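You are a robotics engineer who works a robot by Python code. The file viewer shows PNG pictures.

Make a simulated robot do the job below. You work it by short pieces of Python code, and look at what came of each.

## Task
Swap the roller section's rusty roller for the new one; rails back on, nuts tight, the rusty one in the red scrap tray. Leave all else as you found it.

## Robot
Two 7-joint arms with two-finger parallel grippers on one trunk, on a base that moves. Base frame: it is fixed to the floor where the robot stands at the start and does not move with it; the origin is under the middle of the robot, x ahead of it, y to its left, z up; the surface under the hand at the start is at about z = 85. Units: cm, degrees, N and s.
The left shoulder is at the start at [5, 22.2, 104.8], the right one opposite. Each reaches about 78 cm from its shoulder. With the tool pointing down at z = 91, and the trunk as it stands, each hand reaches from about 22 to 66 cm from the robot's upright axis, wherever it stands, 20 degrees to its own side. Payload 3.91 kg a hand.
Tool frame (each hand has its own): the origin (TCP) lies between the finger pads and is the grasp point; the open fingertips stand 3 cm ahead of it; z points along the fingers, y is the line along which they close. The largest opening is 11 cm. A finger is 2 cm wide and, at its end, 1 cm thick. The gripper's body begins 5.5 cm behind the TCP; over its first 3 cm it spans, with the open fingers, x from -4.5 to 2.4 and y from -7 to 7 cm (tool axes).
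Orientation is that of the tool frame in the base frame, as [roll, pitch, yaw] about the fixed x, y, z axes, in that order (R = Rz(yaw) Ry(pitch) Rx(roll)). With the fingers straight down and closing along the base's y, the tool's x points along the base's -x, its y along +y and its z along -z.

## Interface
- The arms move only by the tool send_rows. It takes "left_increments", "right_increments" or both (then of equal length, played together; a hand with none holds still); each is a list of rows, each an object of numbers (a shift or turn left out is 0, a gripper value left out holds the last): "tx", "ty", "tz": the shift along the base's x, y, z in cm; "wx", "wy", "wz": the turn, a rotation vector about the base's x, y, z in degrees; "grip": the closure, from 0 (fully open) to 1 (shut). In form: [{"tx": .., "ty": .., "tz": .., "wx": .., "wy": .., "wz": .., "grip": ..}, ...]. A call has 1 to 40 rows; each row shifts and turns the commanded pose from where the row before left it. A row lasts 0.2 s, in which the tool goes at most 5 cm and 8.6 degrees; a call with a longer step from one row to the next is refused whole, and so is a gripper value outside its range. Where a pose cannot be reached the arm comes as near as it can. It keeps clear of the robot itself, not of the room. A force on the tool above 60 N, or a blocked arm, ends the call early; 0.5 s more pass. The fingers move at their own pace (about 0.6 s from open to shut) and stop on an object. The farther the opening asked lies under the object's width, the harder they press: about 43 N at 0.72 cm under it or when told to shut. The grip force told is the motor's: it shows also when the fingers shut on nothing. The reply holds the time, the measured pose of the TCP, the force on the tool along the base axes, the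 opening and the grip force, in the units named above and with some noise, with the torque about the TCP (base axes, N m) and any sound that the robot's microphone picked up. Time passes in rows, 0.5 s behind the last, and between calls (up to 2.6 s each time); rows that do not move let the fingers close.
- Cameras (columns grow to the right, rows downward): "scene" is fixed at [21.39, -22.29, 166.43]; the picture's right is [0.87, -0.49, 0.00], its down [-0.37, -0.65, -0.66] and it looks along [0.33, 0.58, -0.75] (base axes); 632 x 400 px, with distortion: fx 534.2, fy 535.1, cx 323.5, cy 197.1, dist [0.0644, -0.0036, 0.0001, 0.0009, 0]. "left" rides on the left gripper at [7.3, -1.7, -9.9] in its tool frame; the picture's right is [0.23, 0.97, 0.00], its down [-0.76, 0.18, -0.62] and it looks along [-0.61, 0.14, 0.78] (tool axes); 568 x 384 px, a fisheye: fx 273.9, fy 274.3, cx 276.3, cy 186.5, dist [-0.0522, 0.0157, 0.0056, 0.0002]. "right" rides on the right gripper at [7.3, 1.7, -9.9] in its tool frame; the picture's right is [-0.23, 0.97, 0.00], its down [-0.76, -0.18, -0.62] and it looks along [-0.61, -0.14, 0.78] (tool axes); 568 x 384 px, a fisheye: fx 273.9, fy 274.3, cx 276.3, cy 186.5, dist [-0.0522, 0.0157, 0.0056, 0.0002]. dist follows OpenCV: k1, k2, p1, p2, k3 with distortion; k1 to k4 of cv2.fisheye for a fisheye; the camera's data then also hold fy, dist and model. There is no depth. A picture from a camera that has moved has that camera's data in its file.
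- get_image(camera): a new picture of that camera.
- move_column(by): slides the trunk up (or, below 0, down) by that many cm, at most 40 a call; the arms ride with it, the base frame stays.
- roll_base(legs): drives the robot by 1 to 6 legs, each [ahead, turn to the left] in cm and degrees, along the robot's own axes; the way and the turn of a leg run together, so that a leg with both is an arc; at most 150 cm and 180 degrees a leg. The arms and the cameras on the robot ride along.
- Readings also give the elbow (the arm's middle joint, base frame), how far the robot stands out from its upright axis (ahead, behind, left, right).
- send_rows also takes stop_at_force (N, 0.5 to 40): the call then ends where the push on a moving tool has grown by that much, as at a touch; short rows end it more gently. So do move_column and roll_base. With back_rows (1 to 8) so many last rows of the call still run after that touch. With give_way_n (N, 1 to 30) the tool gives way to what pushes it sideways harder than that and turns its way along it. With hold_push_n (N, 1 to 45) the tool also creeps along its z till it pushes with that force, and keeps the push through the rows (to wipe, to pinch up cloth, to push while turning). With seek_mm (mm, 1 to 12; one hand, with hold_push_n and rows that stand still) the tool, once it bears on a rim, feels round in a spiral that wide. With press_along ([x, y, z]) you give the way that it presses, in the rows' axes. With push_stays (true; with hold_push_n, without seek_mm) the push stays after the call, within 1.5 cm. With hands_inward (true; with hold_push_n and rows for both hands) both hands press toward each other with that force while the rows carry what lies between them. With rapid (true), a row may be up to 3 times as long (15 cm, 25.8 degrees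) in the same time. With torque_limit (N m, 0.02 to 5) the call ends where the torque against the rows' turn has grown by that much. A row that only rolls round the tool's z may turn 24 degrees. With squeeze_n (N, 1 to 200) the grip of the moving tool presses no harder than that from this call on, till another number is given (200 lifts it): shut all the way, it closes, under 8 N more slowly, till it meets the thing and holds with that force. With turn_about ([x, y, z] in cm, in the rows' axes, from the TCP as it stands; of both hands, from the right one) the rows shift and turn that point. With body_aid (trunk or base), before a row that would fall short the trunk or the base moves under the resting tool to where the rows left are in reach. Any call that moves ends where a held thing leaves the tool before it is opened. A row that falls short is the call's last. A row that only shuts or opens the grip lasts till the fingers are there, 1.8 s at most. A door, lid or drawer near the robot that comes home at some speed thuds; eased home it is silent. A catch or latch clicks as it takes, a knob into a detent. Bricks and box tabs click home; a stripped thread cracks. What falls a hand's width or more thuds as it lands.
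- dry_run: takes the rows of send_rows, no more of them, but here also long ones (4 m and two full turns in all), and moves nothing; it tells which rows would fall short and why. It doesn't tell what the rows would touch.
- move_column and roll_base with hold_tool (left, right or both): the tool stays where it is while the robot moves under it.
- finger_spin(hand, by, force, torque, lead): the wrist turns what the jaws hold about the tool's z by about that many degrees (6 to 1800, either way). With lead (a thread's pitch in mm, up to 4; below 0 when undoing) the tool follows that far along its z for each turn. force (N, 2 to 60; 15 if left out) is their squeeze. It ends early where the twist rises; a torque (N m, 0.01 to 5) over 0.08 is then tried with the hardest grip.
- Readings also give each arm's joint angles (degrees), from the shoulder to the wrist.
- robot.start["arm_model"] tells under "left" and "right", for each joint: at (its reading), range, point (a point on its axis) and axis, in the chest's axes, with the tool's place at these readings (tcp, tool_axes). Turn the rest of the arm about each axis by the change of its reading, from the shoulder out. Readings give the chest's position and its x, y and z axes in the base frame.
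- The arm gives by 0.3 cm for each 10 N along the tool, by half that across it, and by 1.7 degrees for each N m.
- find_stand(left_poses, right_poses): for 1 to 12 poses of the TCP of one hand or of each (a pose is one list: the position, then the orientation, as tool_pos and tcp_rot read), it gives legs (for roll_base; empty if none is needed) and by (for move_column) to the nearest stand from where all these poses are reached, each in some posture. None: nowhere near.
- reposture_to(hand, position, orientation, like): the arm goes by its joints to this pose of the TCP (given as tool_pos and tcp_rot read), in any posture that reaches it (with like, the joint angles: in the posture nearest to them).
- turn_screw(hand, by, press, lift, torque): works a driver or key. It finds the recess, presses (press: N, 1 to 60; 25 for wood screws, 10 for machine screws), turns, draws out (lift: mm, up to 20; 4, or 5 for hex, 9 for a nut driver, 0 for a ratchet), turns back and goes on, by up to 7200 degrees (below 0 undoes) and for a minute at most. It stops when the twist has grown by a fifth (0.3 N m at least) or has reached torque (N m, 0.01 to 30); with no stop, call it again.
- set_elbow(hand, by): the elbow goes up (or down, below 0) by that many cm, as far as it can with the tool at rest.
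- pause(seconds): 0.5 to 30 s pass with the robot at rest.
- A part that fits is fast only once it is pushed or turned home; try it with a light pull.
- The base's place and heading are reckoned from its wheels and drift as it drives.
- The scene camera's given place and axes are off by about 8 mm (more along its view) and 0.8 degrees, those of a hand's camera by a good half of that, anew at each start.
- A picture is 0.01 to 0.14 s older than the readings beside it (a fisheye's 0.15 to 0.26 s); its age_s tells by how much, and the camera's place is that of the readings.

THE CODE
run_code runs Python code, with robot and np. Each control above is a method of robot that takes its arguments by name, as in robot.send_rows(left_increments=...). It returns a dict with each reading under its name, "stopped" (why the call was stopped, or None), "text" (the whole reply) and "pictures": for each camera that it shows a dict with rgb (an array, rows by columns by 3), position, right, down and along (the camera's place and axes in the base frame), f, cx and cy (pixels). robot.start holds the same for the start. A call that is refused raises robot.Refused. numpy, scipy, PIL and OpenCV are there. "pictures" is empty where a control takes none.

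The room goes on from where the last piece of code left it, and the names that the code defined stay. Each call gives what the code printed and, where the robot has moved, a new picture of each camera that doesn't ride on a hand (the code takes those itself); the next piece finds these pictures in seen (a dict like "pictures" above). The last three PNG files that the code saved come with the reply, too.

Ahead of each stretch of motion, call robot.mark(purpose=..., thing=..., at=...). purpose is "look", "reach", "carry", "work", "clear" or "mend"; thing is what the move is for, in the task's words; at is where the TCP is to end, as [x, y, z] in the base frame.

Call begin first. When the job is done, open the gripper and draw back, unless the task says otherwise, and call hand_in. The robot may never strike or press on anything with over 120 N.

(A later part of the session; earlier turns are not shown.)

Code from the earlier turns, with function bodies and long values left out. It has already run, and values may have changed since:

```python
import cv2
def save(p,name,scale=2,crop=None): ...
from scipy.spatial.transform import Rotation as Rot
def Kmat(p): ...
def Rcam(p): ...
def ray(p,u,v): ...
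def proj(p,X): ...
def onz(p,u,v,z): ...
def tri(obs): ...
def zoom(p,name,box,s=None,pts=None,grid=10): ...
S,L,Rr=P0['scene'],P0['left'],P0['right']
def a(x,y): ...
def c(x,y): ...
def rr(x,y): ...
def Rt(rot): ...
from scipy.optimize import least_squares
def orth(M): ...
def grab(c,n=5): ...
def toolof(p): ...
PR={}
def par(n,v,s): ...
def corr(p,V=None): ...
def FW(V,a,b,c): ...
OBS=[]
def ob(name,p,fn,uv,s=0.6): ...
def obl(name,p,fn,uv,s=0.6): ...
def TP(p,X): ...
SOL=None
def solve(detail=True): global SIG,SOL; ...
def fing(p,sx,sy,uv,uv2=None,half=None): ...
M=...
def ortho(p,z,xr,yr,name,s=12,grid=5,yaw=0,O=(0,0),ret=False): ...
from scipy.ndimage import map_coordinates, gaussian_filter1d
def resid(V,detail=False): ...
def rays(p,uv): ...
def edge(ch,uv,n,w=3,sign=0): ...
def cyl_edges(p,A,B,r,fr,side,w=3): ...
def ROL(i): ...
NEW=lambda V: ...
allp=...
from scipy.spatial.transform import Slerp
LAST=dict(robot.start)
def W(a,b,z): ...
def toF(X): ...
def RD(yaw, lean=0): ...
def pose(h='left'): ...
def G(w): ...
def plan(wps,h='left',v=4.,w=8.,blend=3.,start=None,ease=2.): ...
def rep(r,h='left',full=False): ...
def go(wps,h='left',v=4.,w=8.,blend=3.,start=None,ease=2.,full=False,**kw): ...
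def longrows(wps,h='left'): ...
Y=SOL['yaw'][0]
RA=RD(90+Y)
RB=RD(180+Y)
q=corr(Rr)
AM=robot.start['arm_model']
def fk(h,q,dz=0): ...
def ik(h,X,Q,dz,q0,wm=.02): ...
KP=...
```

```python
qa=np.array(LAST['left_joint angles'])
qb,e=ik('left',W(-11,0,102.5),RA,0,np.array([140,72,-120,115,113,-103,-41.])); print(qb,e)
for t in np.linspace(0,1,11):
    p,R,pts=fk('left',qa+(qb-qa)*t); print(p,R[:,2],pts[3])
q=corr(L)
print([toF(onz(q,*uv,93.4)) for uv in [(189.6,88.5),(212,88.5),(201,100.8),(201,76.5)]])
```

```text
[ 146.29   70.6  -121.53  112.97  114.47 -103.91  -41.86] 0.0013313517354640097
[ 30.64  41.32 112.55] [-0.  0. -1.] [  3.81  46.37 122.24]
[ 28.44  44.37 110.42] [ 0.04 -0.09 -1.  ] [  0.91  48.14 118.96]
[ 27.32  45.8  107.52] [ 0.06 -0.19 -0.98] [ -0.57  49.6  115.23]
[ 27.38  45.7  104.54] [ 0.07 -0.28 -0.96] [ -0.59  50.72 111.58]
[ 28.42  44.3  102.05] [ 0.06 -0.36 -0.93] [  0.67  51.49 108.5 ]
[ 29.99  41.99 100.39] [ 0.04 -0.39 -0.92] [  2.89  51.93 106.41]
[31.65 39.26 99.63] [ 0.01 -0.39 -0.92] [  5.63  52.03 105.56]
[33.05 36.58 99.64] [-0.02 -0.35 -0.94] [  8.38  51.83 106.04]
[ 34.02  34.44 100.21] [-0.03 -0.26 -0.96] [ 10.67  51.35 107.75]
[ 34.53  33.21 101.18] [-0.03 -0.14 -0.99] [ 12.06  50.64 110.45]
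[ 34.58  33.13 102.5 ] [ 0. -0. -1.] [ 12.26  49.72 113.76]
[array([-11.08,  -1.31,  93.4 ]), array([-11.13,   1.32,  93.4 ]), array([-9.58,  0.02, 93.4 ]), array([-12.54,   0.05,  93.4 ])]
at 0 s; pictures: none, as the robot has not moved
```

```python
X=W(-11,0,104.5); qb,e=ik('left',X,RA,0,qb); print(qb,e)
robot.mark(purpose='reach',thing='near rail nut',at=W(-11,0,95.4).tolist())
r=robot.reposture_to(hand='left',position=X.tolist(),orientation=RA.as_euler('xyz',degrees=True).tolist(),like=qb.tolist())
rep(r,full=True)
PICS={}
def shot(id_,c='left',s=(.04,.04,.04,.06,.06,.06)):
    p=grab(c); p['id']=id_; PICS[id_]=p
    if c!='scene':
        R,t=toolof(p); print(id_,'tool from cam',t,Rot.from_matrix(R).as_euler('xyz',degrees=True))
    return p
L1=shot('L1')
zoom(L1,'a.png',(0,0,568,384),s=2,pts=proj(corr(L1),[f(SOL) for f in M.values()]),grid=20)
```

```text
[ 149.39   68.6  -122.46  110.54  116.86 -105.48  -42.58] 0.0016518650070835084
time_s: 4.8
left_tool_pos: [34.64, 33.1, 104.51]
left_tcp_rot: [179.8, 0.1, 97.8]
left_ft_force: [-0.3, 0.4, 0.9]
left_ft_torque: [0.01, 0.03, -0.01]
left_grip_width: 11.03
left_grip_force: 0.0
left_joint angles: [144.3, 69.6, -116.1, 110.7, 115.7, -107.3, -41.4]
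left_elbow: [12.68, 49.7, 114.03]
right_tool_pos: [42.88, 1.66, 110.41]
right_tcp_rot: [-180.0, 0.0, -180.0]
right_ft_force: [-0.3, 0.0, -0.2]
right_ft_torque: [0.01, 0.0, 0.02]
right_grip_width: 11.01
right_grip_force: 0.1
right_joint angles: [112.7, 3.3, -72.8, 66.5, -74.9, 115.0, -109.9]
right_elbow: [32.2, -22.12, 116.44]
trunk travel left (down, up): [-29.0, 19.2]
robot x, y, heading: [-0.03, -0.34, 0.3]
stands out: [47.4, 29.3, 56.3, 29.3]
chest position: [-0.02, -0.02, 104.76]
chest axes: [[1.0, 0.0, -0.0001], [0.0, 1.0, 0.0001], [0.0001, -0.0001, 1.0]]
L1 tool from cam [ 34.59  32.97 104.68] [179.82   0.1   97.76]
at 5 s; pictures: scene, a.png
```

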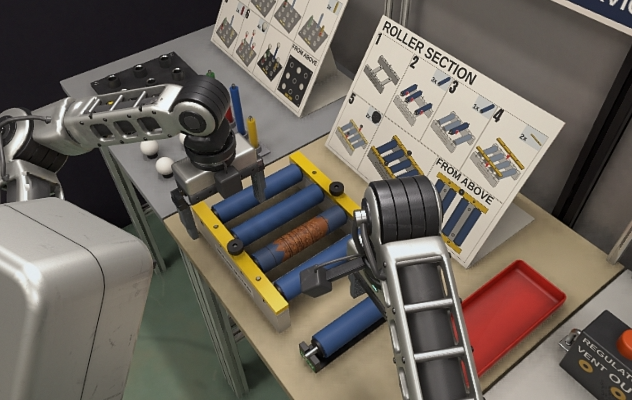

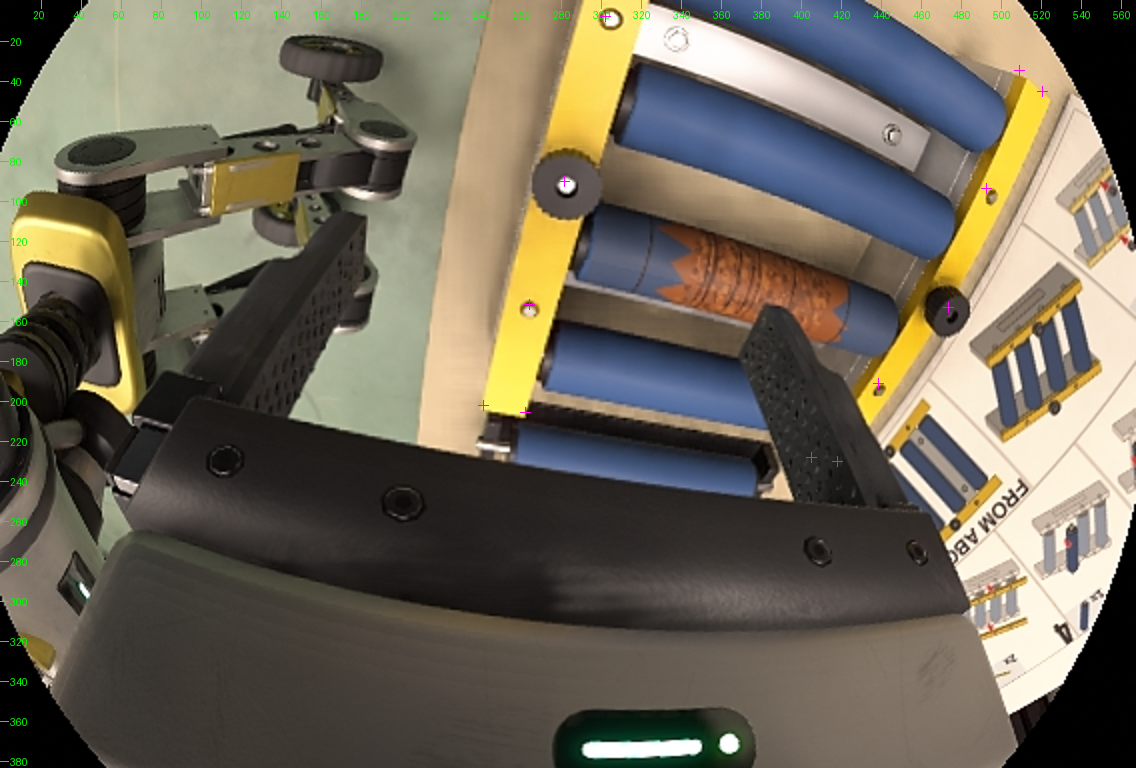

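```python
MT={'right':np.array([7.27,1.74,-9.86]),'left':np.array([7.27,-1.74,-9.86])}
print(fk('left',LAST['left_joint angles'])[0])
print(toolof(L1)[1])
L1b=L1
L1=shot('L1')
print(cv2.phaseCorrelate(L1b['rgb'][0:200,220:360,0].astype(np.float32),L1['rgb'][0:200,220:360,0].astype(np.float32)))
zoom(L1,'a.png',(230,0,340,125)); zoom(L1,'b.png',(225,135,335,245)); zoom(L1,'c.png',(410,25,540,225))
```

```text
[ 34.57  33.05 104.51]
[ 34.63  33.01 104.72]
L1 tool from cam [ 34.63  33.01 104.72] [179.82   0.1   97.76]
((-0.011585820952234371, -0.0007834501693366747), 0.9934515300393104)
at 5 s; pictures: a.png, b.png, c.png
```

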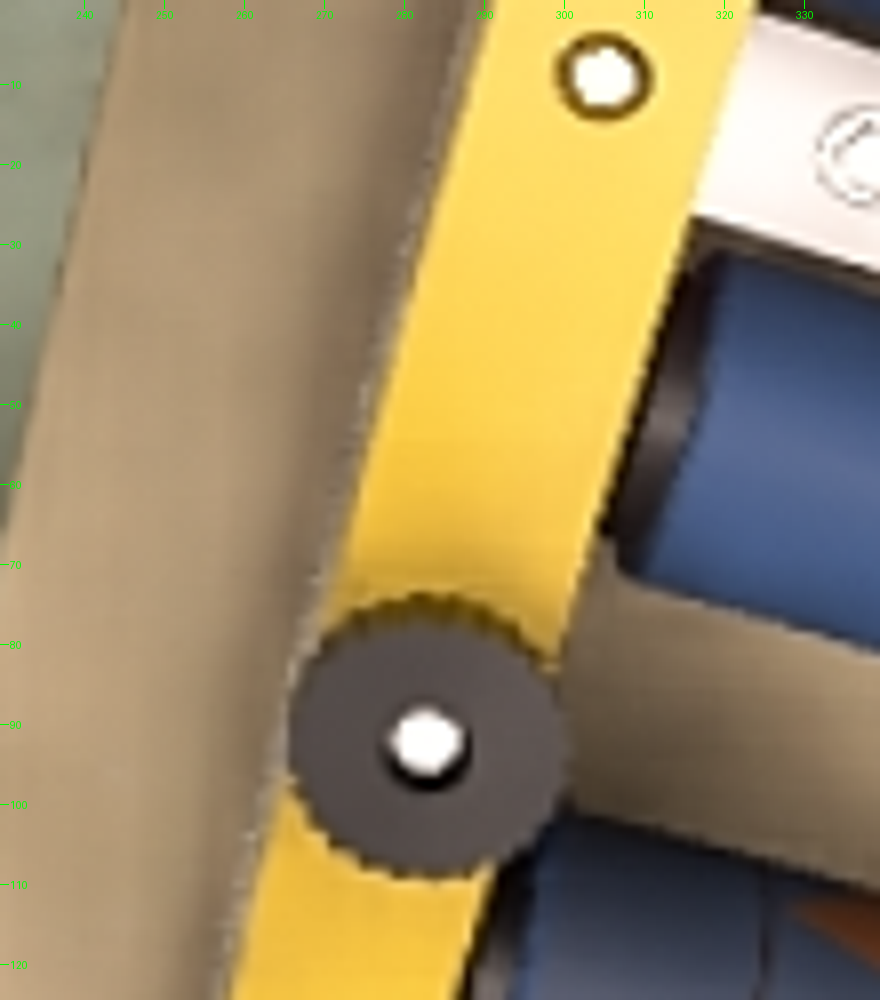

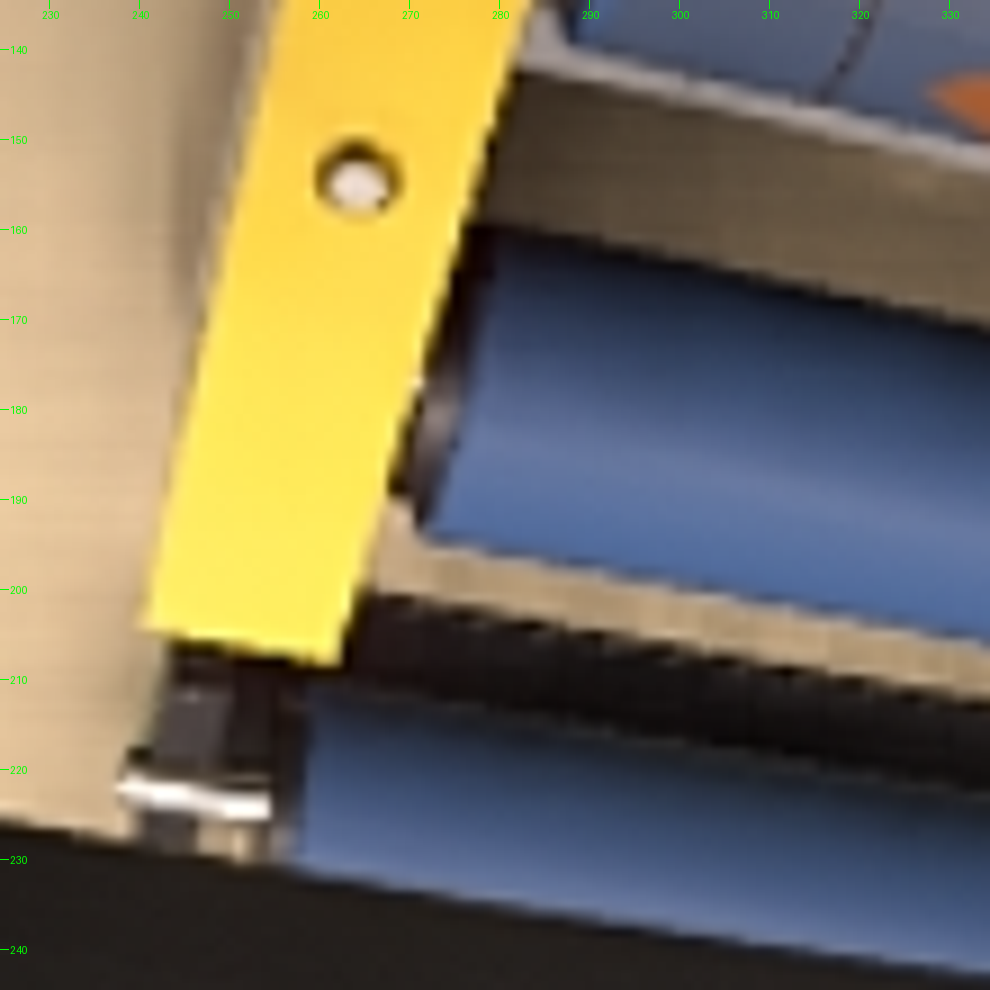

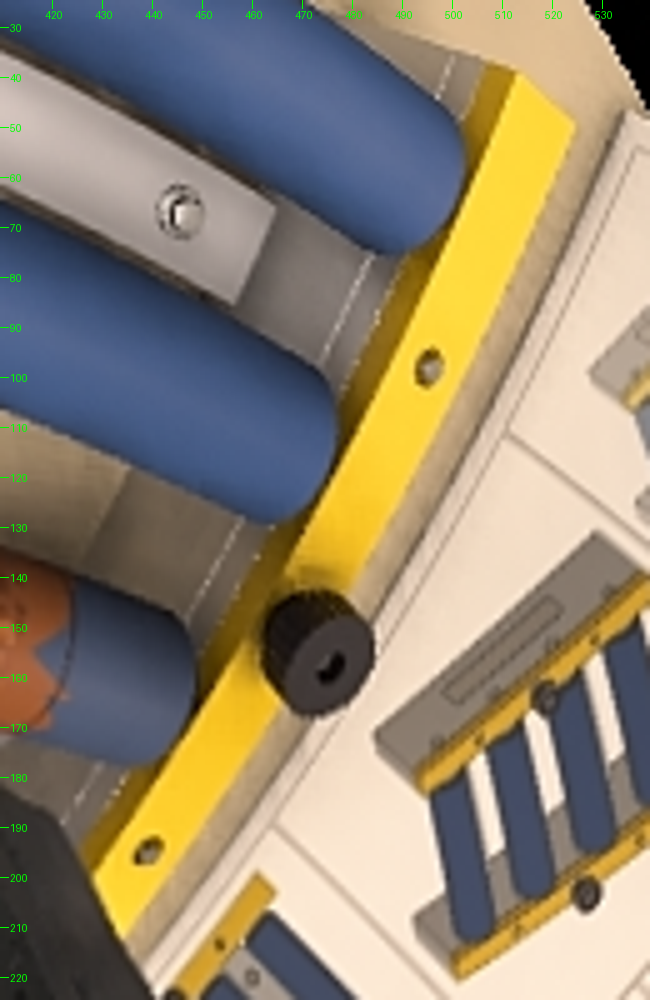

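```python
def best(r=None,h='left'):
    r=r or LAST
    pf,Rf,_=fk(h,r[h+'_joint angles']); pf=pf-[0,0,104.78]+np.array(r['chest position'])
    Rr_=Rot.from_euler('xyz',r[h+'_tcp_rot'],degrees=True)
    return .5*pf+.5*np.array(r[h+'_tool_pos']),Rot.concatenate([Rr_,Rot.from_matrix(orth(Rf))]).mean()
def fixpose(p,r=None):
    h=p['cam']; R,t=toolof(p); tb,Rb=best(r,h); t=.8*tb+.2*t
    p['position']=t+R@MT[h]
def shot(id_,c='left'):
    p=grab(c); p['id']=id_; PICS[id_]=p; p['read']={k:v for k,v in LAST.items() if k!='pictures'}
    if c!='scene':
        t0=toolof(p)[1]; fixpose(p); R,t=toolof(p); print(id_,'cam-derived',t0,'used',t,'F',toF(t),Rot.from_matrix(R).as_euler('xyz',degrees=True))
    return p
def usepic(p): par(p['id'],[0]*6,[.04,.04,.04,.06,.06,.06])
fixpose(L,robot.start); fixpose(Rr,robot.start); fixpose(L1); L['id']='L0'; usepic(L); usepic(L1)
def Z(box,s): return lambda x,y:(box[0]+x/s-.5,box[1]+y/s-.5)
za,zb,zc=Z((230,0),8),Z((225,135),9),Z((410,25),5)
par('th',1,.5); par('nr',1.3,.2)
for k,uv in [('pinNL',za(604,77)),('nutN',za(428,748)),('pinNR',zb(358,178)),('N R near',zb(141,631)),('N R far',zb(340,665)),('F L near',zc(519,73)),('F L far',zc(574,122)),('pinFL',zc(429,368)),('pinFR',zc(149,851)),('nutF',zc(331,666))]:
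    ob(k,L1,M[k],uv,.4)
ob('th',L1,lambda V:FW(V,V['hs']-V['hw'],V['hl'],-V['th']),zc(487,62))
obl('th',L1,lambda V:(FW(V,V['hs']-V['hw'],5,-V['th']),FW(V,V['hs']-V['hw'],-5,-V['th'])),[zc(365,322),zc(235,580),zc(105,815)])
OBS.append(('circ','nutN',L1,lambda V:(M['nutN'](V),V['nr'][0]),np.array([za(288,730),za(570,760),za(435,880),za(322,830),za(530,845),za(425,618),za(545,680),za(318,662)]),.5))
OBS[:]=[o for o in OBS if not(o[1]=='F L near' and o[2] is Rr)]
solve()
print(M['nutN'](SOL),M['nutF'](SOL))
```

```text
f left 0.32 | fl left 0.54 | f right 0.32 | fl right 0.48 | sf scene 0.37 | nutN scene 0.32 | nutN L0 0.58 | pinNL scene 0.26 | pinNL L0 0.11 | pinNR scene 0.34 | pinNR L0 0.49 | pinFL scene 0.18 | pinFL L0 0.06 | pinFL right 0.35 | nutF scene 0.35 | nutF right 0.67 | N L near scene 0.46 | N L near L0 0.58 | N L far scene 0.28 | N L far L0 0.19 | N R near scene 0.35 | N R near L0 0.53 | N R far scene 0.21 | N R far L0 0.76 | F L near scene 0.39 | F L near L0 0.60 | F L far scene 0.23 | F L far L0 1.03 | F L far right 0.51 | pinFR right 0.08 | r0 scene 0.07 | r1 scene 0.15 | r0 L0 0.22 | r1 L0 0.16 | r3 right 0.34 | new scene 0.10 | new L0 0.61 | new right 0.17 | pinNL L1 0.26 | nutN L1 0.32 | pinNR L1 0.30 | N R near L1 0.51 | N R far L1 0.12 | F L near L1 0.51 | F L far L1 0.30 | pinFL L1 0.11 | pinFR L1 0.15 | nutF L1 0.13 | th L1 0.93

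cost 41.778550476615706 243
scene [0.032, -0.077, -0.272, 0.364, -0.339, 0.813, -0.0] [0.28 0.27 0.41 0.17 0.18 0.19 0.  ]
left [-0.272, 0.04, 0.527, -0.381, -0.165, -0.38, -0.003] [0.04 0.04 0.1  0.12 0.14 0.11 0.  ]
right [-0.029, -0.255, 1.371, -0.234, 0.059, 0.156, 0.001] [0.05 0.06 0.09 0.22 0.19 0.09 0.  ]
O [45.592, 34.523, 91.909] [0.06 0.05 0.1 ]
yaw [7.512] [0.15]
hs [10.986] [0.04]
hl [13.951] [0.04]
hw [1.204] [0.02]
pin [6.976] [0.03]
nh [1.7] [0.05]
fg [0.958, 5.503, 2.99] [0.01 0.03 0.04]
rz [-1.502] [0.06]
rr [1.932] [0.01]
rp [7.003] [0.03]
nw [-21.107, -3.996, 0.006] [0.06 0.1  0.09]
L0 [0.005, 0.001, 0.019, 0.02, -0.017, -0.077] [0.04 0.04 0.04 0.06 0.06 0.07]
L1 [-0.02, -0.005, -0.034, -0.01, 0.039, 0.084] [0.04 0.04 0.04 0.06 0.06 0.07]
th [1.103] [0.08]
nr [1.389] [0.02]
[34.7  33.09 93.61] [56.48 35.96 93.61]
at 5 s; pictures: none, as the robot has not moved
```

```python
Y=SOL['yaw'][0]; RA=RD(90+Y); RB=RD(180+Y)
def pose(h='left'): return best(LAST,h)
go([(W(-11,0,98),RA,4.2),(W(-11,0,95.5),RA,4.2)],v=2.5)
L2=shot('L2')
def circ(C,r,n=16): return [C+r*np.array([np.cos(t),np.sin(t),0]) for t in np.arange(n)*2*np.pi/n]
zoom(L2,'a.png',(180,0,400,250),pts=proj(corr(L2),[f(SOL) for f in M.values()]+circ(M['nutN'](SOL),1.39)))
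zoom(L2,'b.png',(0,0,568,384),s=2,pts=proj(corr(L2),[f(SOL) for f in M.values()]),grid=20)
```

```text
t 6.4 stop: None | pos [34.53, 32.97, 95.53] F [-11.17  -0.09  95.53] rot [-179.9, -0.1, 97.3] | f [0.0, 0.6, 0.0] tq [-0.04, 0.03, 0.01] | w 4.15 0.1 | j [134.4, 75.8, -119.3, 119.5, 105.6, -97.3, -40.7] {"left joints allow a turn about the tool's z of": [130.0, -210.0]}
L2 cam-derived [34.72 33.02 95.6 ] used [34.59 33.01 95.54] F [-11.11  -0.07  95.54] [179.9   -0.    97.28]
at 6 s; pictures: scene, a.png, b.png
```

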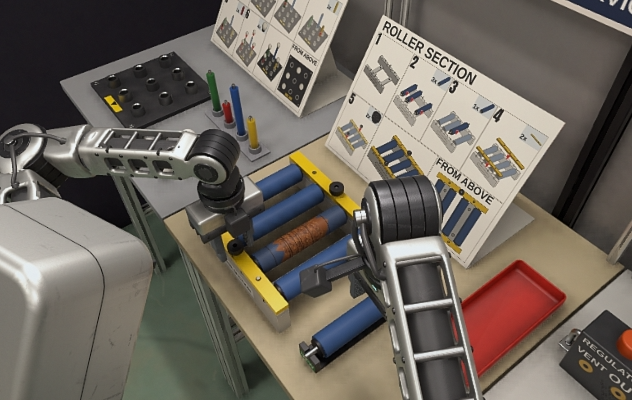

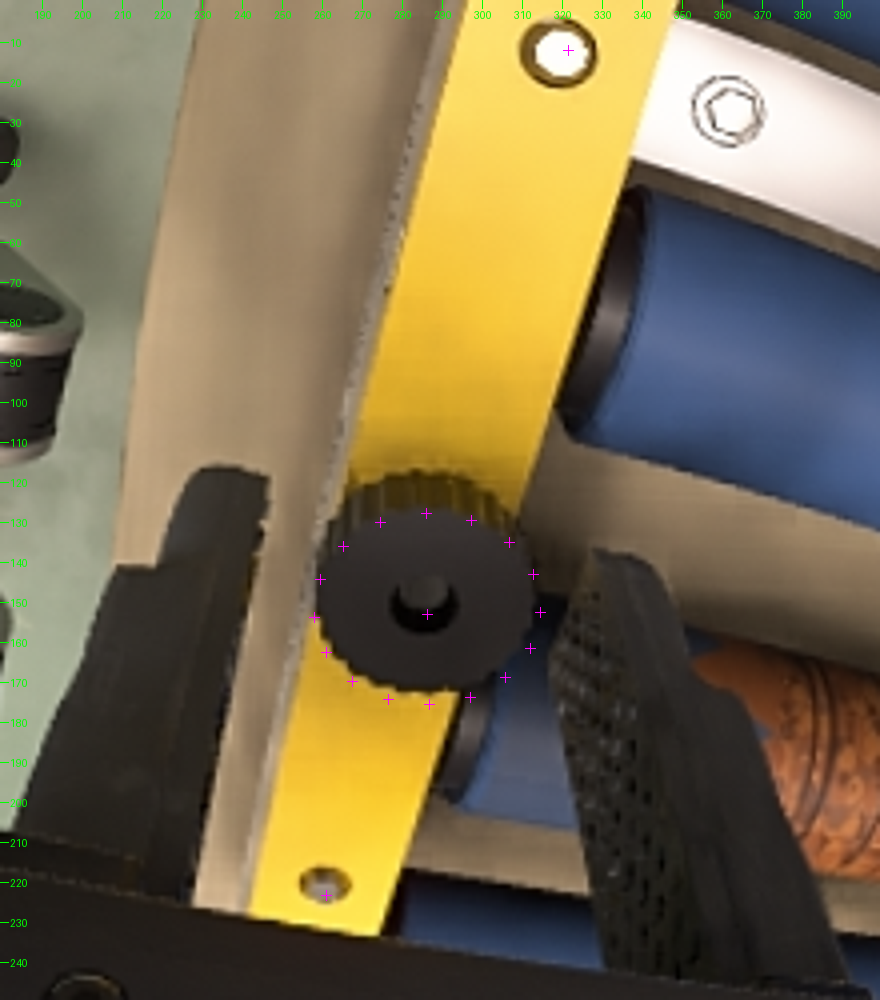

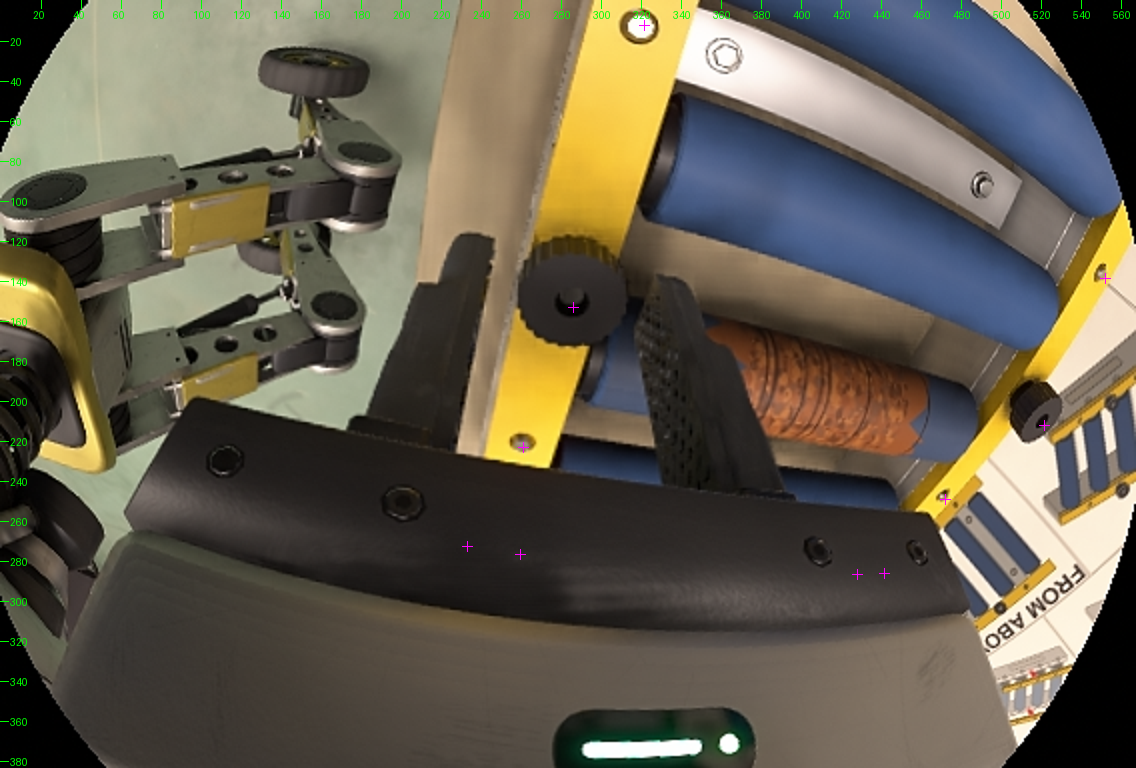

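```python
usepic(L2); za=Z((180,0),4); zb=Z((0,0),2)
for k,uv in [('pinNL',za(558,52)),('nutN',za(424,604)),('pinNR',za(325,884))]: ob(k,L2,M[k],uv,.4)
for k,uv in [('pinFL',zb(1102,273)),('pinFR',zb(943,496)),('nutF',zb(1042,420))]: ob(k,L2,M[k],uv,.6)
OBS.append(('circ','nutN',L2,lambda V:(M['nutN'](V),V['nr'][0]),np.array([za(315,598),za(535,612),za(428,693),za(345,662),za(505,668),za(425,508),za(345,535),za(505,537)]),.6))
fing(L2,1,-1,za(271,479),half=4.15/2); fing(L2,1,1,za(594,548),half=4.15/2); fing(L2,-1,1,za(548,668),za(604,968),half=4.15/2)
solve()
def inT(p,X):
    R,t=toolof(p)
    if p.get('id') in SOL:
        d=SOL[p['id']]; Rd=Rot.from_rotvec(d[3:],degrees=True).as_matrix(); t=p['position']+d[:3]+Rd@(t-p['position']); R=Rd@R
    return R.T@(X-t)
print(M['nutN'](SOL),M['nutF'](SOL),'nut in tool',inT(L2,M['nutN'](SOL)))
```

```text
f left 0.40 | fl left 0.65 | f right 0.27 | fl right 0.48 | sf scene 0.39 | nutN scene 0.36 | nutN L0 0.50 | pinNL scene 0.27 | pinNL L0 0.16 | pinNR scene 0.41 | pinNR L0 0.58 | pinFL scene 0.20 | pinFL L0 0.12 | pinFL right 0.30 | nutF scene 0.35 | nutF right 0.67 | N L near scene 0.47 | N L near L0 0.47 | N L far scene 0.24 | N L far L0 0.11 | N R near scene 0.34 | N R near L0 0.52 | N R far scene 0.14 | N R far L0 0.72 | F L near scene 0.38 | F L near L0 0.53 | F L far scene 0.22 | F L far L0 0.96 | F L far right 0.52 | pinFR right 0.03 | r0 scene 0.07 | r1 scene 0.12 | r0 L0 0.18 | r1 L0 0.18 | r3 right 0.31 | new scene 0.12 | new L0 0.63 | new right 0.15 | pinNL L1 0.36 | nutN L1 0.35 | pinNR L1 0.28 | N R near L1 0.50 | N R far L1 0.14 | F L near L1 0.62 | F L far L1 0.22 | pinFL L1 0.18 | pinFR L1 0.20 | nutF L1 0.13 | th L1 0.93 | pinNL L2 0.52 | nutN L2 0.53 | pinNR L2 0.31 | pinFL L2 0.40 | pinFR L2 0.38 | nutF L2 0.30

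cost 58.808924404957665 276
scene [0.008, -0.119, -0.361, 0.333, -0.331, 0.716, -0.001] [0.27 0.26 0.41 0.17 0.18 0.18 0.  ]
left [-0.308, 0.069, 0.346, -0.303, -0.069, -0.367, 0.001] [0.03 0.04 0.09 0.11 0.13 0.1  0.  ]
right [0.004, -0.247, 1.225, -0.272, -0.074, 0.088, 0.002] [0.05 0.06 0.09 0.22 0.18 0.09 0.  ]
O [45.602, 34.568, 91.791] [0.05 0.05 0.09]
yaw [7.609] [0.14]
hs [11.025] [0.04]
hl [13.988] [0.04]
hw [1.21] [0.02]
pin [6.989] [0.03]
nh [1.718] [0.03]
fg [0.967, 5.559, 2.989] [0.01 0.02 0.04]
rz [-1.466] [0.06]
rr [1.938] [0.01]
rp [7.008] [0.02]
nw [-21.134, -4.007, -0.005] [0.06 0.1  0.09]
L0 [-0.006, 0.013, 0.005, 0.036, 0.002, -0.061] [0.04 0.04 0.04 0.06 0.05 0.06]
L1 [-0.028, -0.014, -0.121, -0.015, 0.085, 0.148] [0.03 0.03 0.06 0.06 0.07 0.08]
th [1.093] [0.08]
nr [1.385] [0.01]
L2 [0.023, 0.014, 0.088, -0.01, -0.042, -0.029] [0.03 0.03 0.05 0.06 0.06 0.06]
[34.67 33.11 93.51] [56.53 36.03 93.51] nut in tool [0.08 0.07 2.12]
at 6 s; pictures: none, as the robot has not moved
```

```python
r=robot.send_rows(left_increments=[{'tx':.06,'ty':.09,'grip':G(3.6)},{'grip':1},{},{}],squeeze_n=30)
rep(r,full=True)
print(best())
```

```text
time_s: 7.7
left_tool_pos: [34.64, 33.32, 95.62]
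left_tcp_rot: [-179.9, 0.0, 97.2]
left_ft_force: [-0.6, -0.1, 0.4]
left_mean force: [-1.12, -0.21, 0.19]
left_ft_torque: [0.03, -0.01, 0.0]
left_grip_width: 2.68
left_grip_force: 25.5
left_joint angles: [137.0, 75.6, -122.4, 119.2, 105.8, -96.6, -41.4]
left_elbow: [11.76, 50.78, 110.81]
right_tool_pos: [42.87, 1.67, 110.42]
right_tcp_rot: [-180.0, 0.0, -180.0]
right_ft_force: [0.3, -0.4, 0.8]
right_mean force: [-0.12, -0.06, 0.03]
right_ft_torque: [0.02, -0.05, -0.01]
right_grip_width: 11.01
right_grip_force: 0.2
right_joint angles: [112.6, 3.3, -72.9, 66.6, -74.9, 115.0, -109.9]
right_elbow: [32.15, -21.97, 116.87]
left joints allow a turn about the tool's z of: [130.0, -210.0]
trunk travel left (down, up): [-29.0, 19.2]
robot x, y, heading: [-0.03, -0.34, 0.3]
stands out: [47.4, 29.3, 57.4, 29.3]
chest position: [-0.02, -0.02, 104.79]
chest axes: [[1.0, 0.0, 0.0], [0.0, 1.0, 0.0], [0.0, 0.0, 1.0]]
(array([34.65, 33.28, 95.57]), Rotation.from_matrix(array([[-0.13,  0.99, -0.  ],
                            [ 0.99,  0.13,  0.  ],
                            [ 0.  , -0.  , -1.  ]])))
at 8 s; pictures: scene
```

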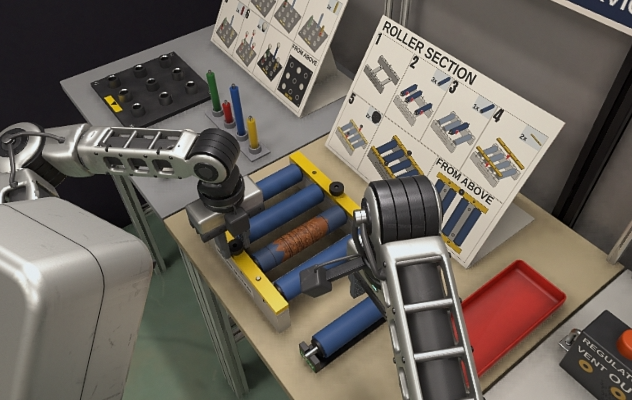

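```python
L3=shot('L3')
def TPc(p,X):
    q=dict(p); q.pop('id',None); return proj(corr(q),[TP(q,x) for x in np.atleast_2d(X)])
zoom(L3,'a.png',(180,0,400,250),pts=TPc(L3,circ(np.array([0,0,2.12]),1.39)+[np.array([0,0,2.12])]))
print(fk('left',LAST['left_joint angles'])[0])
```

```text
L3 cam-derived [34.69 33.21 95.63] used [34.66 33.27 95.58] F [-11.02   0.16  95.58] [179.93  -0.05  97.28]
[34.68 33.26 95.5 ]
at 8 s; pictures: a.png
```

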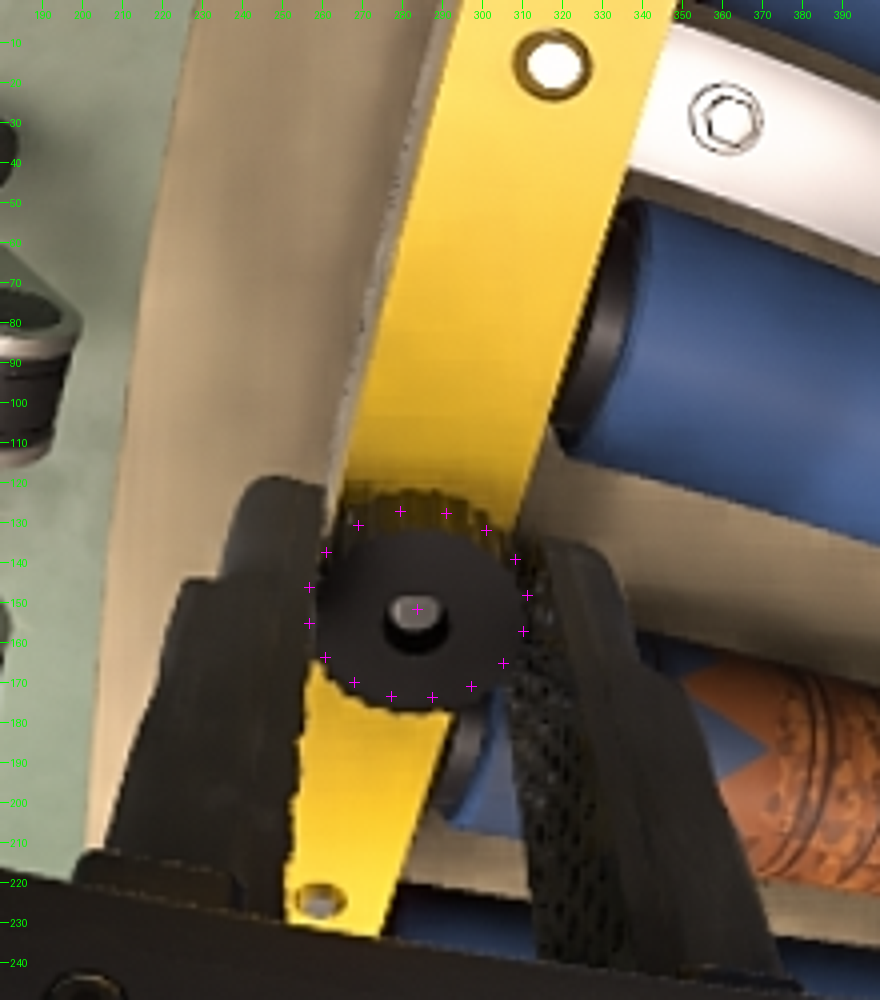

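```python
robot.mark(purpose='work',thing='near rail nut',at=[34.67,33.11,96.5])
r=robot.send_rows(left_increments=[{'grip':1},{'wz':1.5},{'wz':1.5},{},{}],squeeze_n=200,turn_about=[0.02,-0.17,0])
rep(r);
```

```text
t 8.8 stop: None | pos [34.64, 33.31, 95.62] F [-11.03   0.2   95.62] rot [-180.0, -0.1, 100.4] | f [-4.2, 2.0, 0.0] tq [-0.03, -0.04, -0.03] | w 2.65 41.9 | j [136.8, 75.5, -122.3, 119.2, 105.9, -96.6, -38.3] {'left_mean force': [-3.41, 1.71, 0.2], 'right_mean force': [0.03, 0.02, -0.13], "left joints allow a turn about the tool's z of": [130.0, -210.0]}
at 9 s; pictures: scene
```

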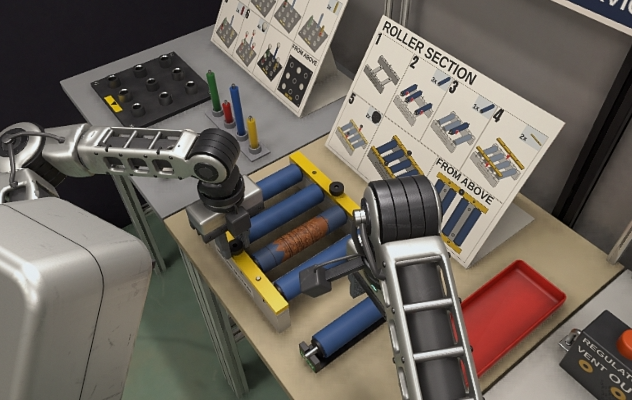

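```python
rows=[{'wz':8.2,'tz':.003,'tx':-.005} for i in range(11)]
r=robot.send_rows(left_increments=rows,turn_about=[0.02,-0.15,0])
rep(r)
L4=shot('L4')
zoom(L4,'a.png',(180,0,400,250),pts=TPc(L4,circ(np.array([0,0,2.12]),1.39)+[np.array([0,0,2.12])]))
zoom(L4,'b.png',(0,0,568,384),s=2,pts=proj(corr(L4),[f(SOL) for f in M.values()]),grid=20)
```

```text
t 11.4 stop: None | pos [34.56, 33.18, 95.51] F [-11.13   0.09  95.51] rot [180.0, 0.0, -169.1] | f [1.7, 2.9, 0.7] tq [-0.03, -0.04, -0.02] | w 2.65 41.9 | j [140.2, 75.0, -125.9, 119.4, 106.6, -95.8, 52.2] {"left joints allow a turn about the tool's z of": [220.0, -120.0]}
L4 cam-derived [34.58 33.22 95.68] used [34.58 33.18 95.56] F [-11.11   0.08  95.56] [ 179.95    0.04 -169.12]
at 11 s; pictures: scene, a.png, b.png
```

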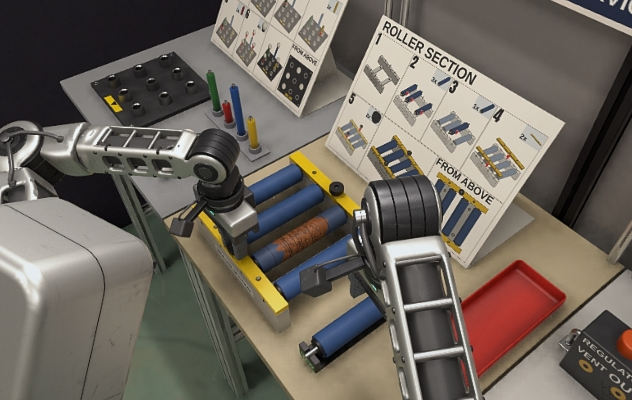

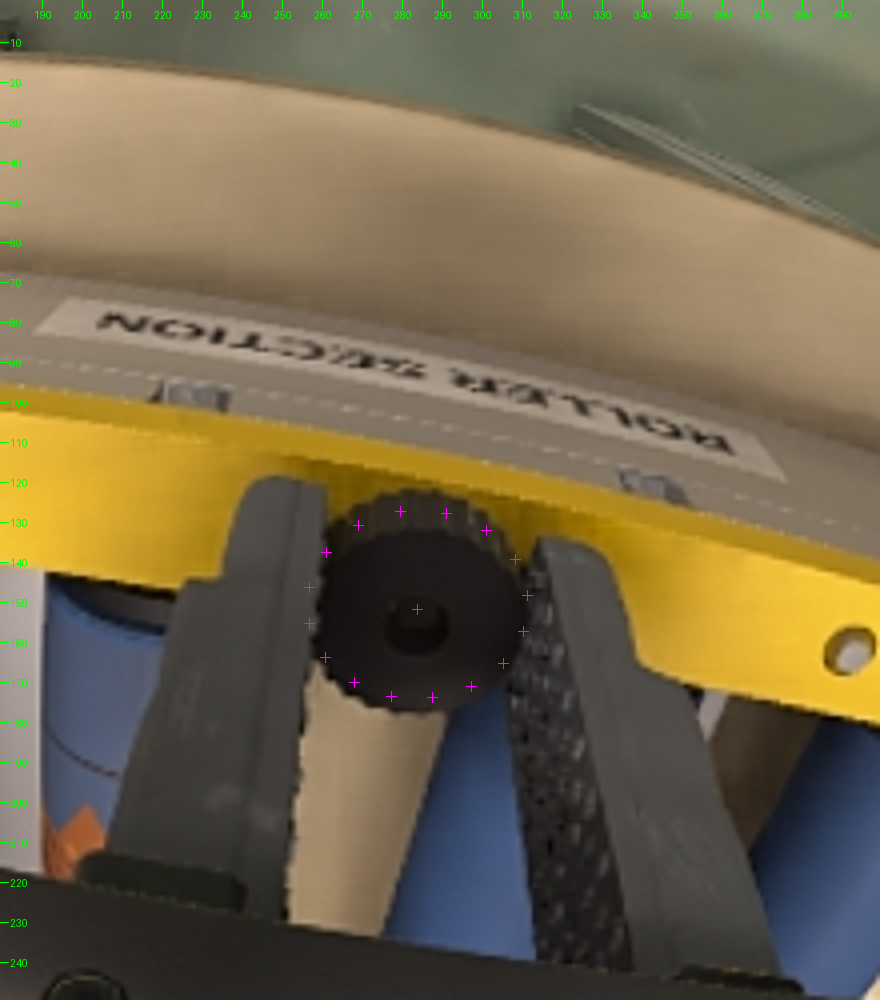

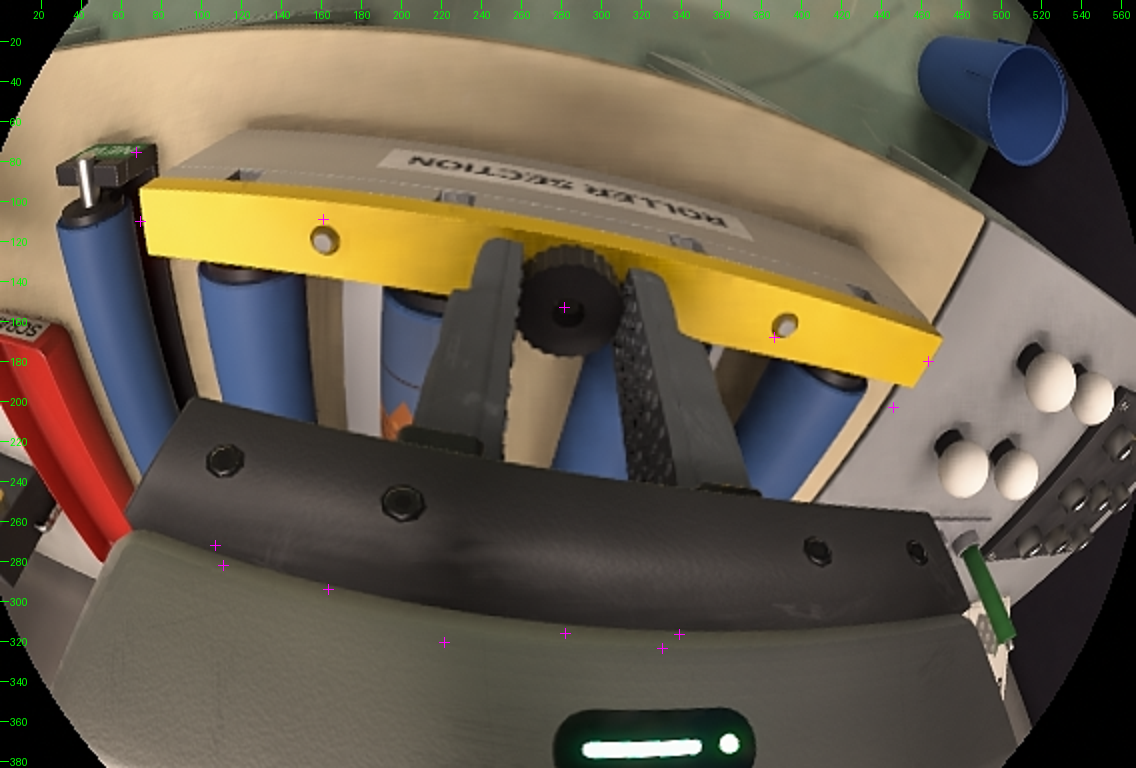

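```python
print(L4['age_s'])
L4=shot('L4'); print(L4['age_s'])
zoom(L4,'a.png',(20,55,290,200),pts=proj(corr(L4),[f(SOL) for f in M.values()]))
zoom(L4,'b.png',(240,90,500,220),pts=proj(corr(L4),[f(SOL) for f in M.values()]))
```

```text
0.232
L4 cam-derived [34.58 33.22 95.68] used [34.58 33.18 95.56] F [-11.11   0.08  95.56] [ 179.95    0.04 -169.12]
0.232
at 11 s; pictures: a.png, b.png
```

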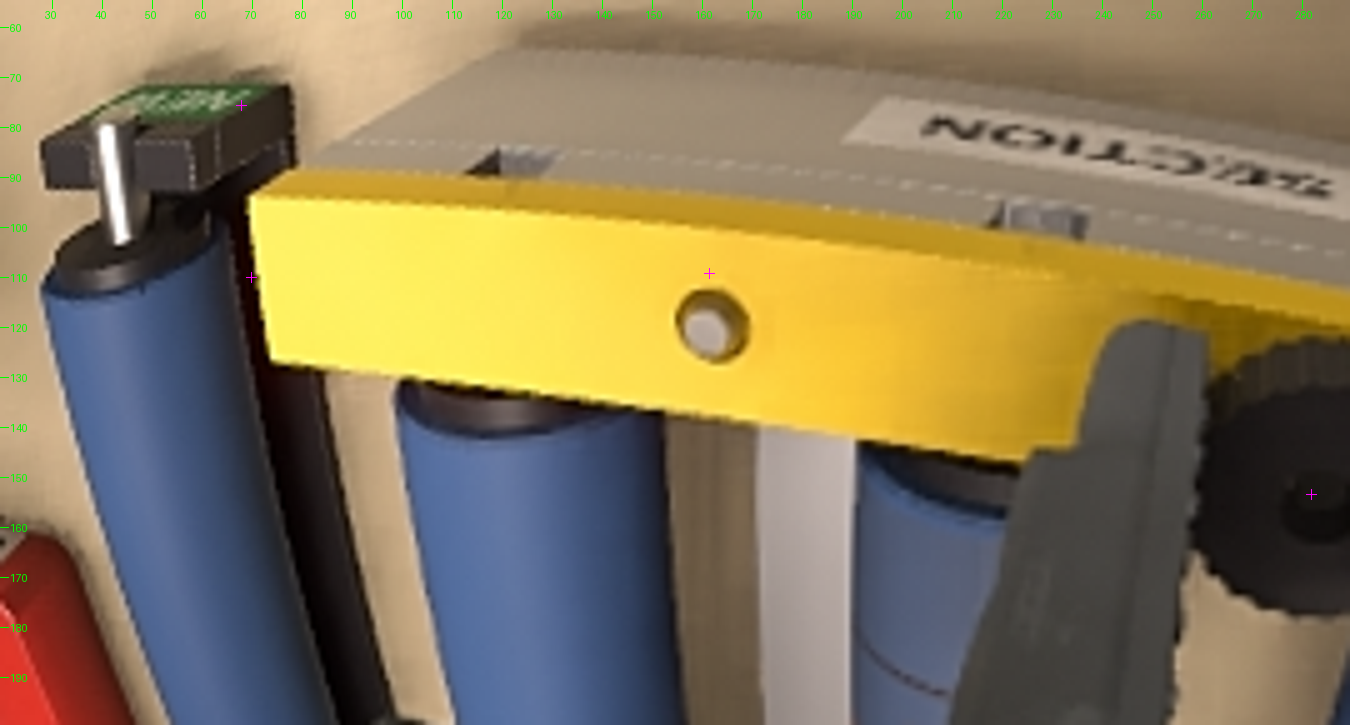

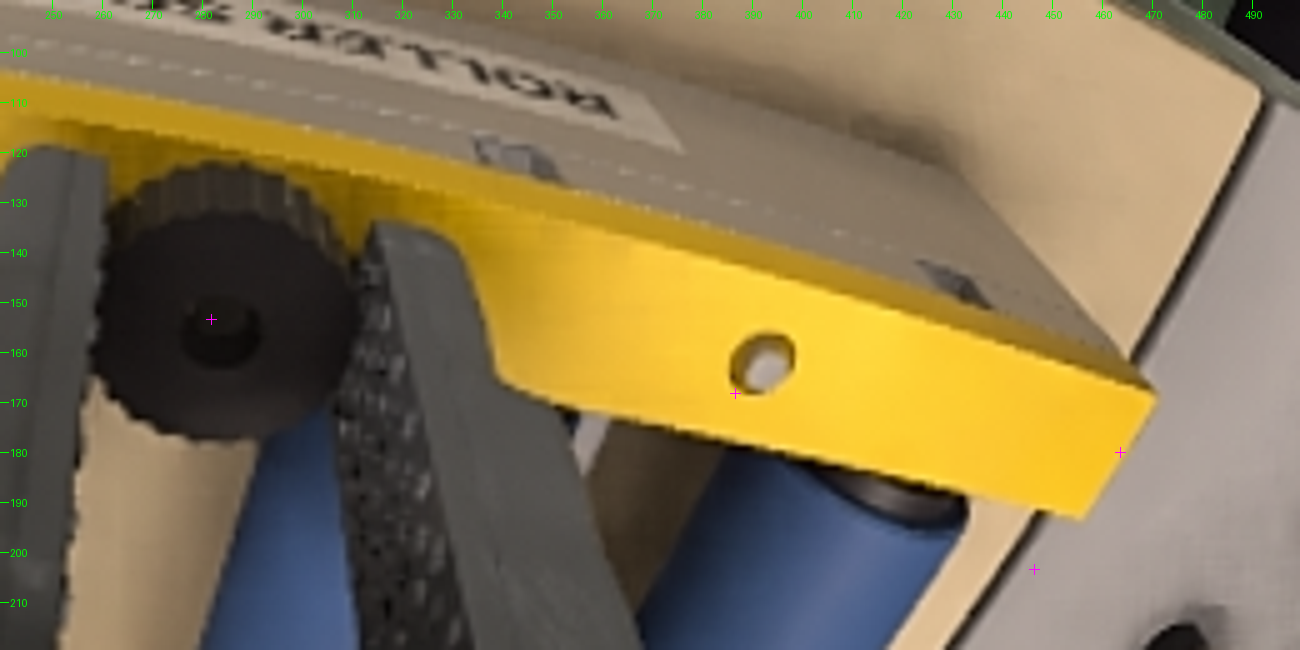

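```python
rows=[{'grip':G(3.6)},{'tx':.14,'ty':.05,'wz':-8}]+[{'wz':-21.3}]*4
rep(robot.send_rows(left_increments=rows))
r=robot.finger_spin(hand='left',by=-720,force=20,lead=-1.25)
rep(r,full=True)
L5=shot('L5')
zoom(L5,'a.png',(180,0,400,250),pts=TPc(L5,circ(np.array([0,0,2.12]),1.39)+[np.array([0,0,2.12])]))
```

```text
t 13.0 stop: None | pos [34.61, 33.23, 95.6] F [-11.07   0.13  95.6 ] rot [-179.8, 0.0, 97.5] | f [0.0, 0.1, 1.0] tq [-0.02, 0.0, -0.02] | w 3.57 0.0 | j [135.5, 75.7, -120.8, 119.1, 105.8, -97.0, -41.3] {"left joints allow a turn about the tool's z of": [130.0, -210.0]}
time_s: 38.2
left_tool_pos: [34.59, 32.98, 95.91]
left_tcp_rot: [-179.6, -0.2, -82.5]
left_ft_force: [-0.4, -0.8, 0.6]
left_mean force: [0.69, 0.52, -1.39]
left_ft_torque: [-0.01, -0.03, 0.01]
left_grip_width: 4.19
left_grip_force: 0.1
left_joint angles: [82.0, 75.9, -59.9, 119.3, 99.4, -109.9, 142.1]
left_elbow: [14.03, 50.67, 104.59]
right_tool_pos: [42.86, 1.67, 110.43]
right_tcp_rot: [-180.0, 0.0, -180.0]
right_ft_force: [-0.5, -0.2, 0.2]
right_mean force: [0.02, 0.13, 0.45]
right_ft_torque: [0.01, -0.01, -0.02]
right_grip_width: 11.01
right_grip_force: 0.0
right_joint angles: [112.7, 3.3, -72.8, 66.6, -74.9, 115.0, -109.9]
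right_elbow: [32.53, -21.78, 117.1]
trunk travel left (down, up): [-29.0, 19.2]
robot x, y, heading: [-0.03, -0.34, 0.3]
stands out: [47.4, 29.3, 57.4, 29.3]
chest position: [-0.03, -0.15, 104.8]
chest axes: [[1.0, 0.0, 0.0], [0.0, 1.0, 0.0], [0.0, 0.0, 1.0]]
fingers rolled: -720.0
strokes: 5
L5 cam-derived [34.64 33.06 96.04] used [34.62 32.99 95.93] F [-11.1   -0.11  95.93] [-179.6    -0.04  -82.51]
at 38 s; pictures: scene, a.png
```

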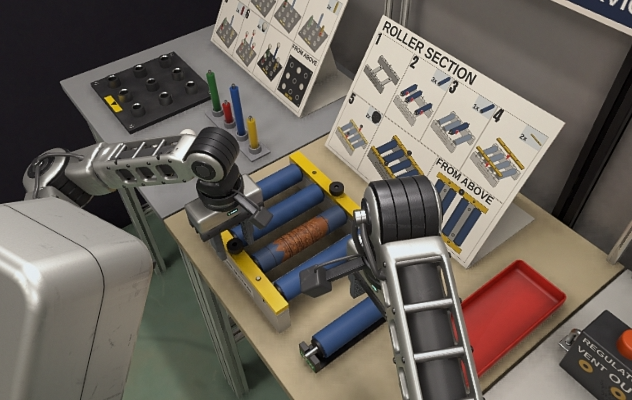

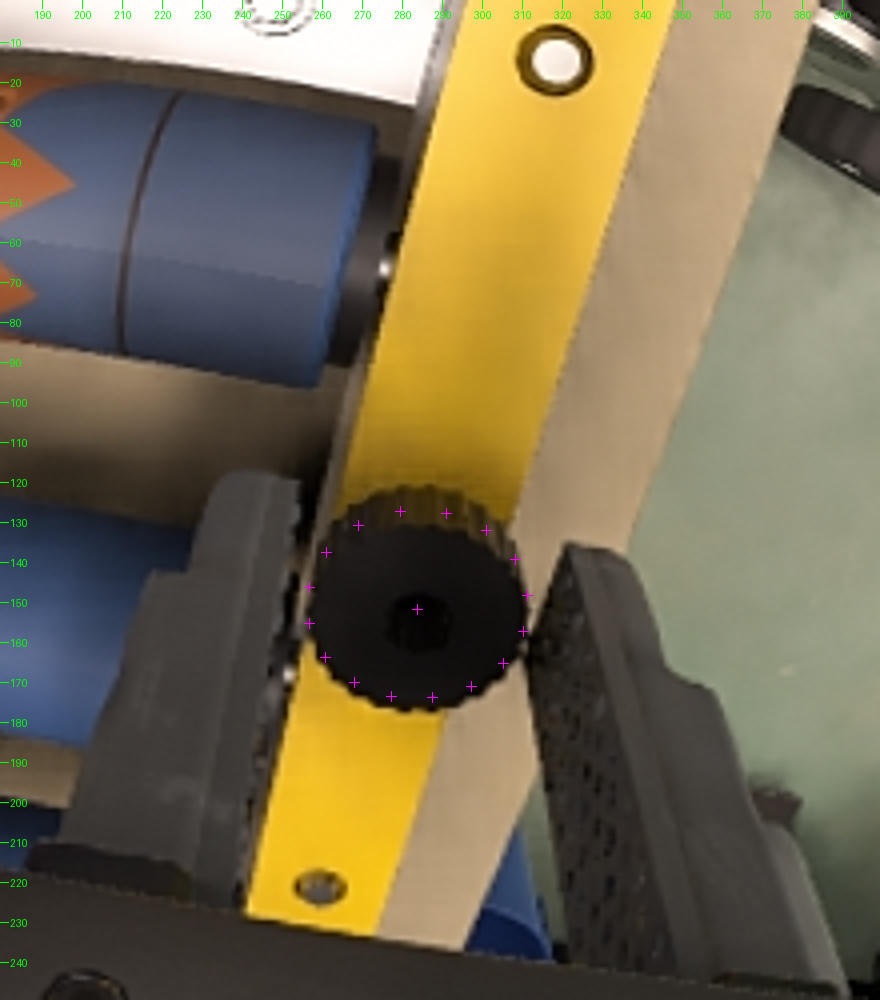

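```python
r=robot.finger_spin(hand='left',by=-1800,force=20,lead=-1.25)
rep(r,full=True)
L6=shot('L6')
zoom(L6,'a.png',(180,0,400,250),pts=TPc(L6,circ(np.array([0,0,2.12]),1.39)+[np.array([0,0,2.12])]))
S6=grab('scene'); zoom(S6,'b.png',(170,170,300,290))
```

```text
time_s: 70.4
left_tool_pos: [34.81, 33.16, 96.76]
left_tcp_rot: [-179.7, 0.3, -72.5]
left_ft_force: [0.4, -0.3, -0.3]
left_ft_torque: [0.0, 0.03, -0.04]
left_grip_width: 2.71
left_grip_force: 20.8
left_joint angles: [71.7, 72.5, -46.0, 118.5, 97.8, -115.8, 153.1]
left_elbow: [15.31, 50.22, 102.67]
right_tool_pos: [42.87, 1.67, 110.42]
right_tcp_rot: [-180.0, 0.0, -180.0]
right_ft_force: [-0.4, 0.5, -0.2]
right_ft_torque: [-0.02, -0.01, -0.01]
right_grip_width: 11.01
right_grip_force: 0.0
right_joint angles: [112.6, 3.3, -72.9, 66.7, -74.9, 114.9, -109.9]
right_elbow: [32.53, -21.78, 117.1]
trunk travel left (down, up): [-29.1, 19.2]
robot x, y, heading: [-0.03, -0.34, 0.3]
stands out: [47.4, 29.3, 57.1, 29.3]
chest position: [-0.03, 0.03, 104.9]
chest axes: [[1.0, 0.0, 0.0], [0.0, 1.0, 0.0], [0.0, 0.0, 1.0]]
fingers rolled: -730.0
strokes: 5
stopped: it has come off its thread and is still held
L6 cam-derived [34.71 33.1  96.77] used [34.75 33.15 96.77] F [-10.94   0.03  96.77] [-179.72    0.35  -72.34]
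at 70 s; pictures: scene, a.png, b.png
```

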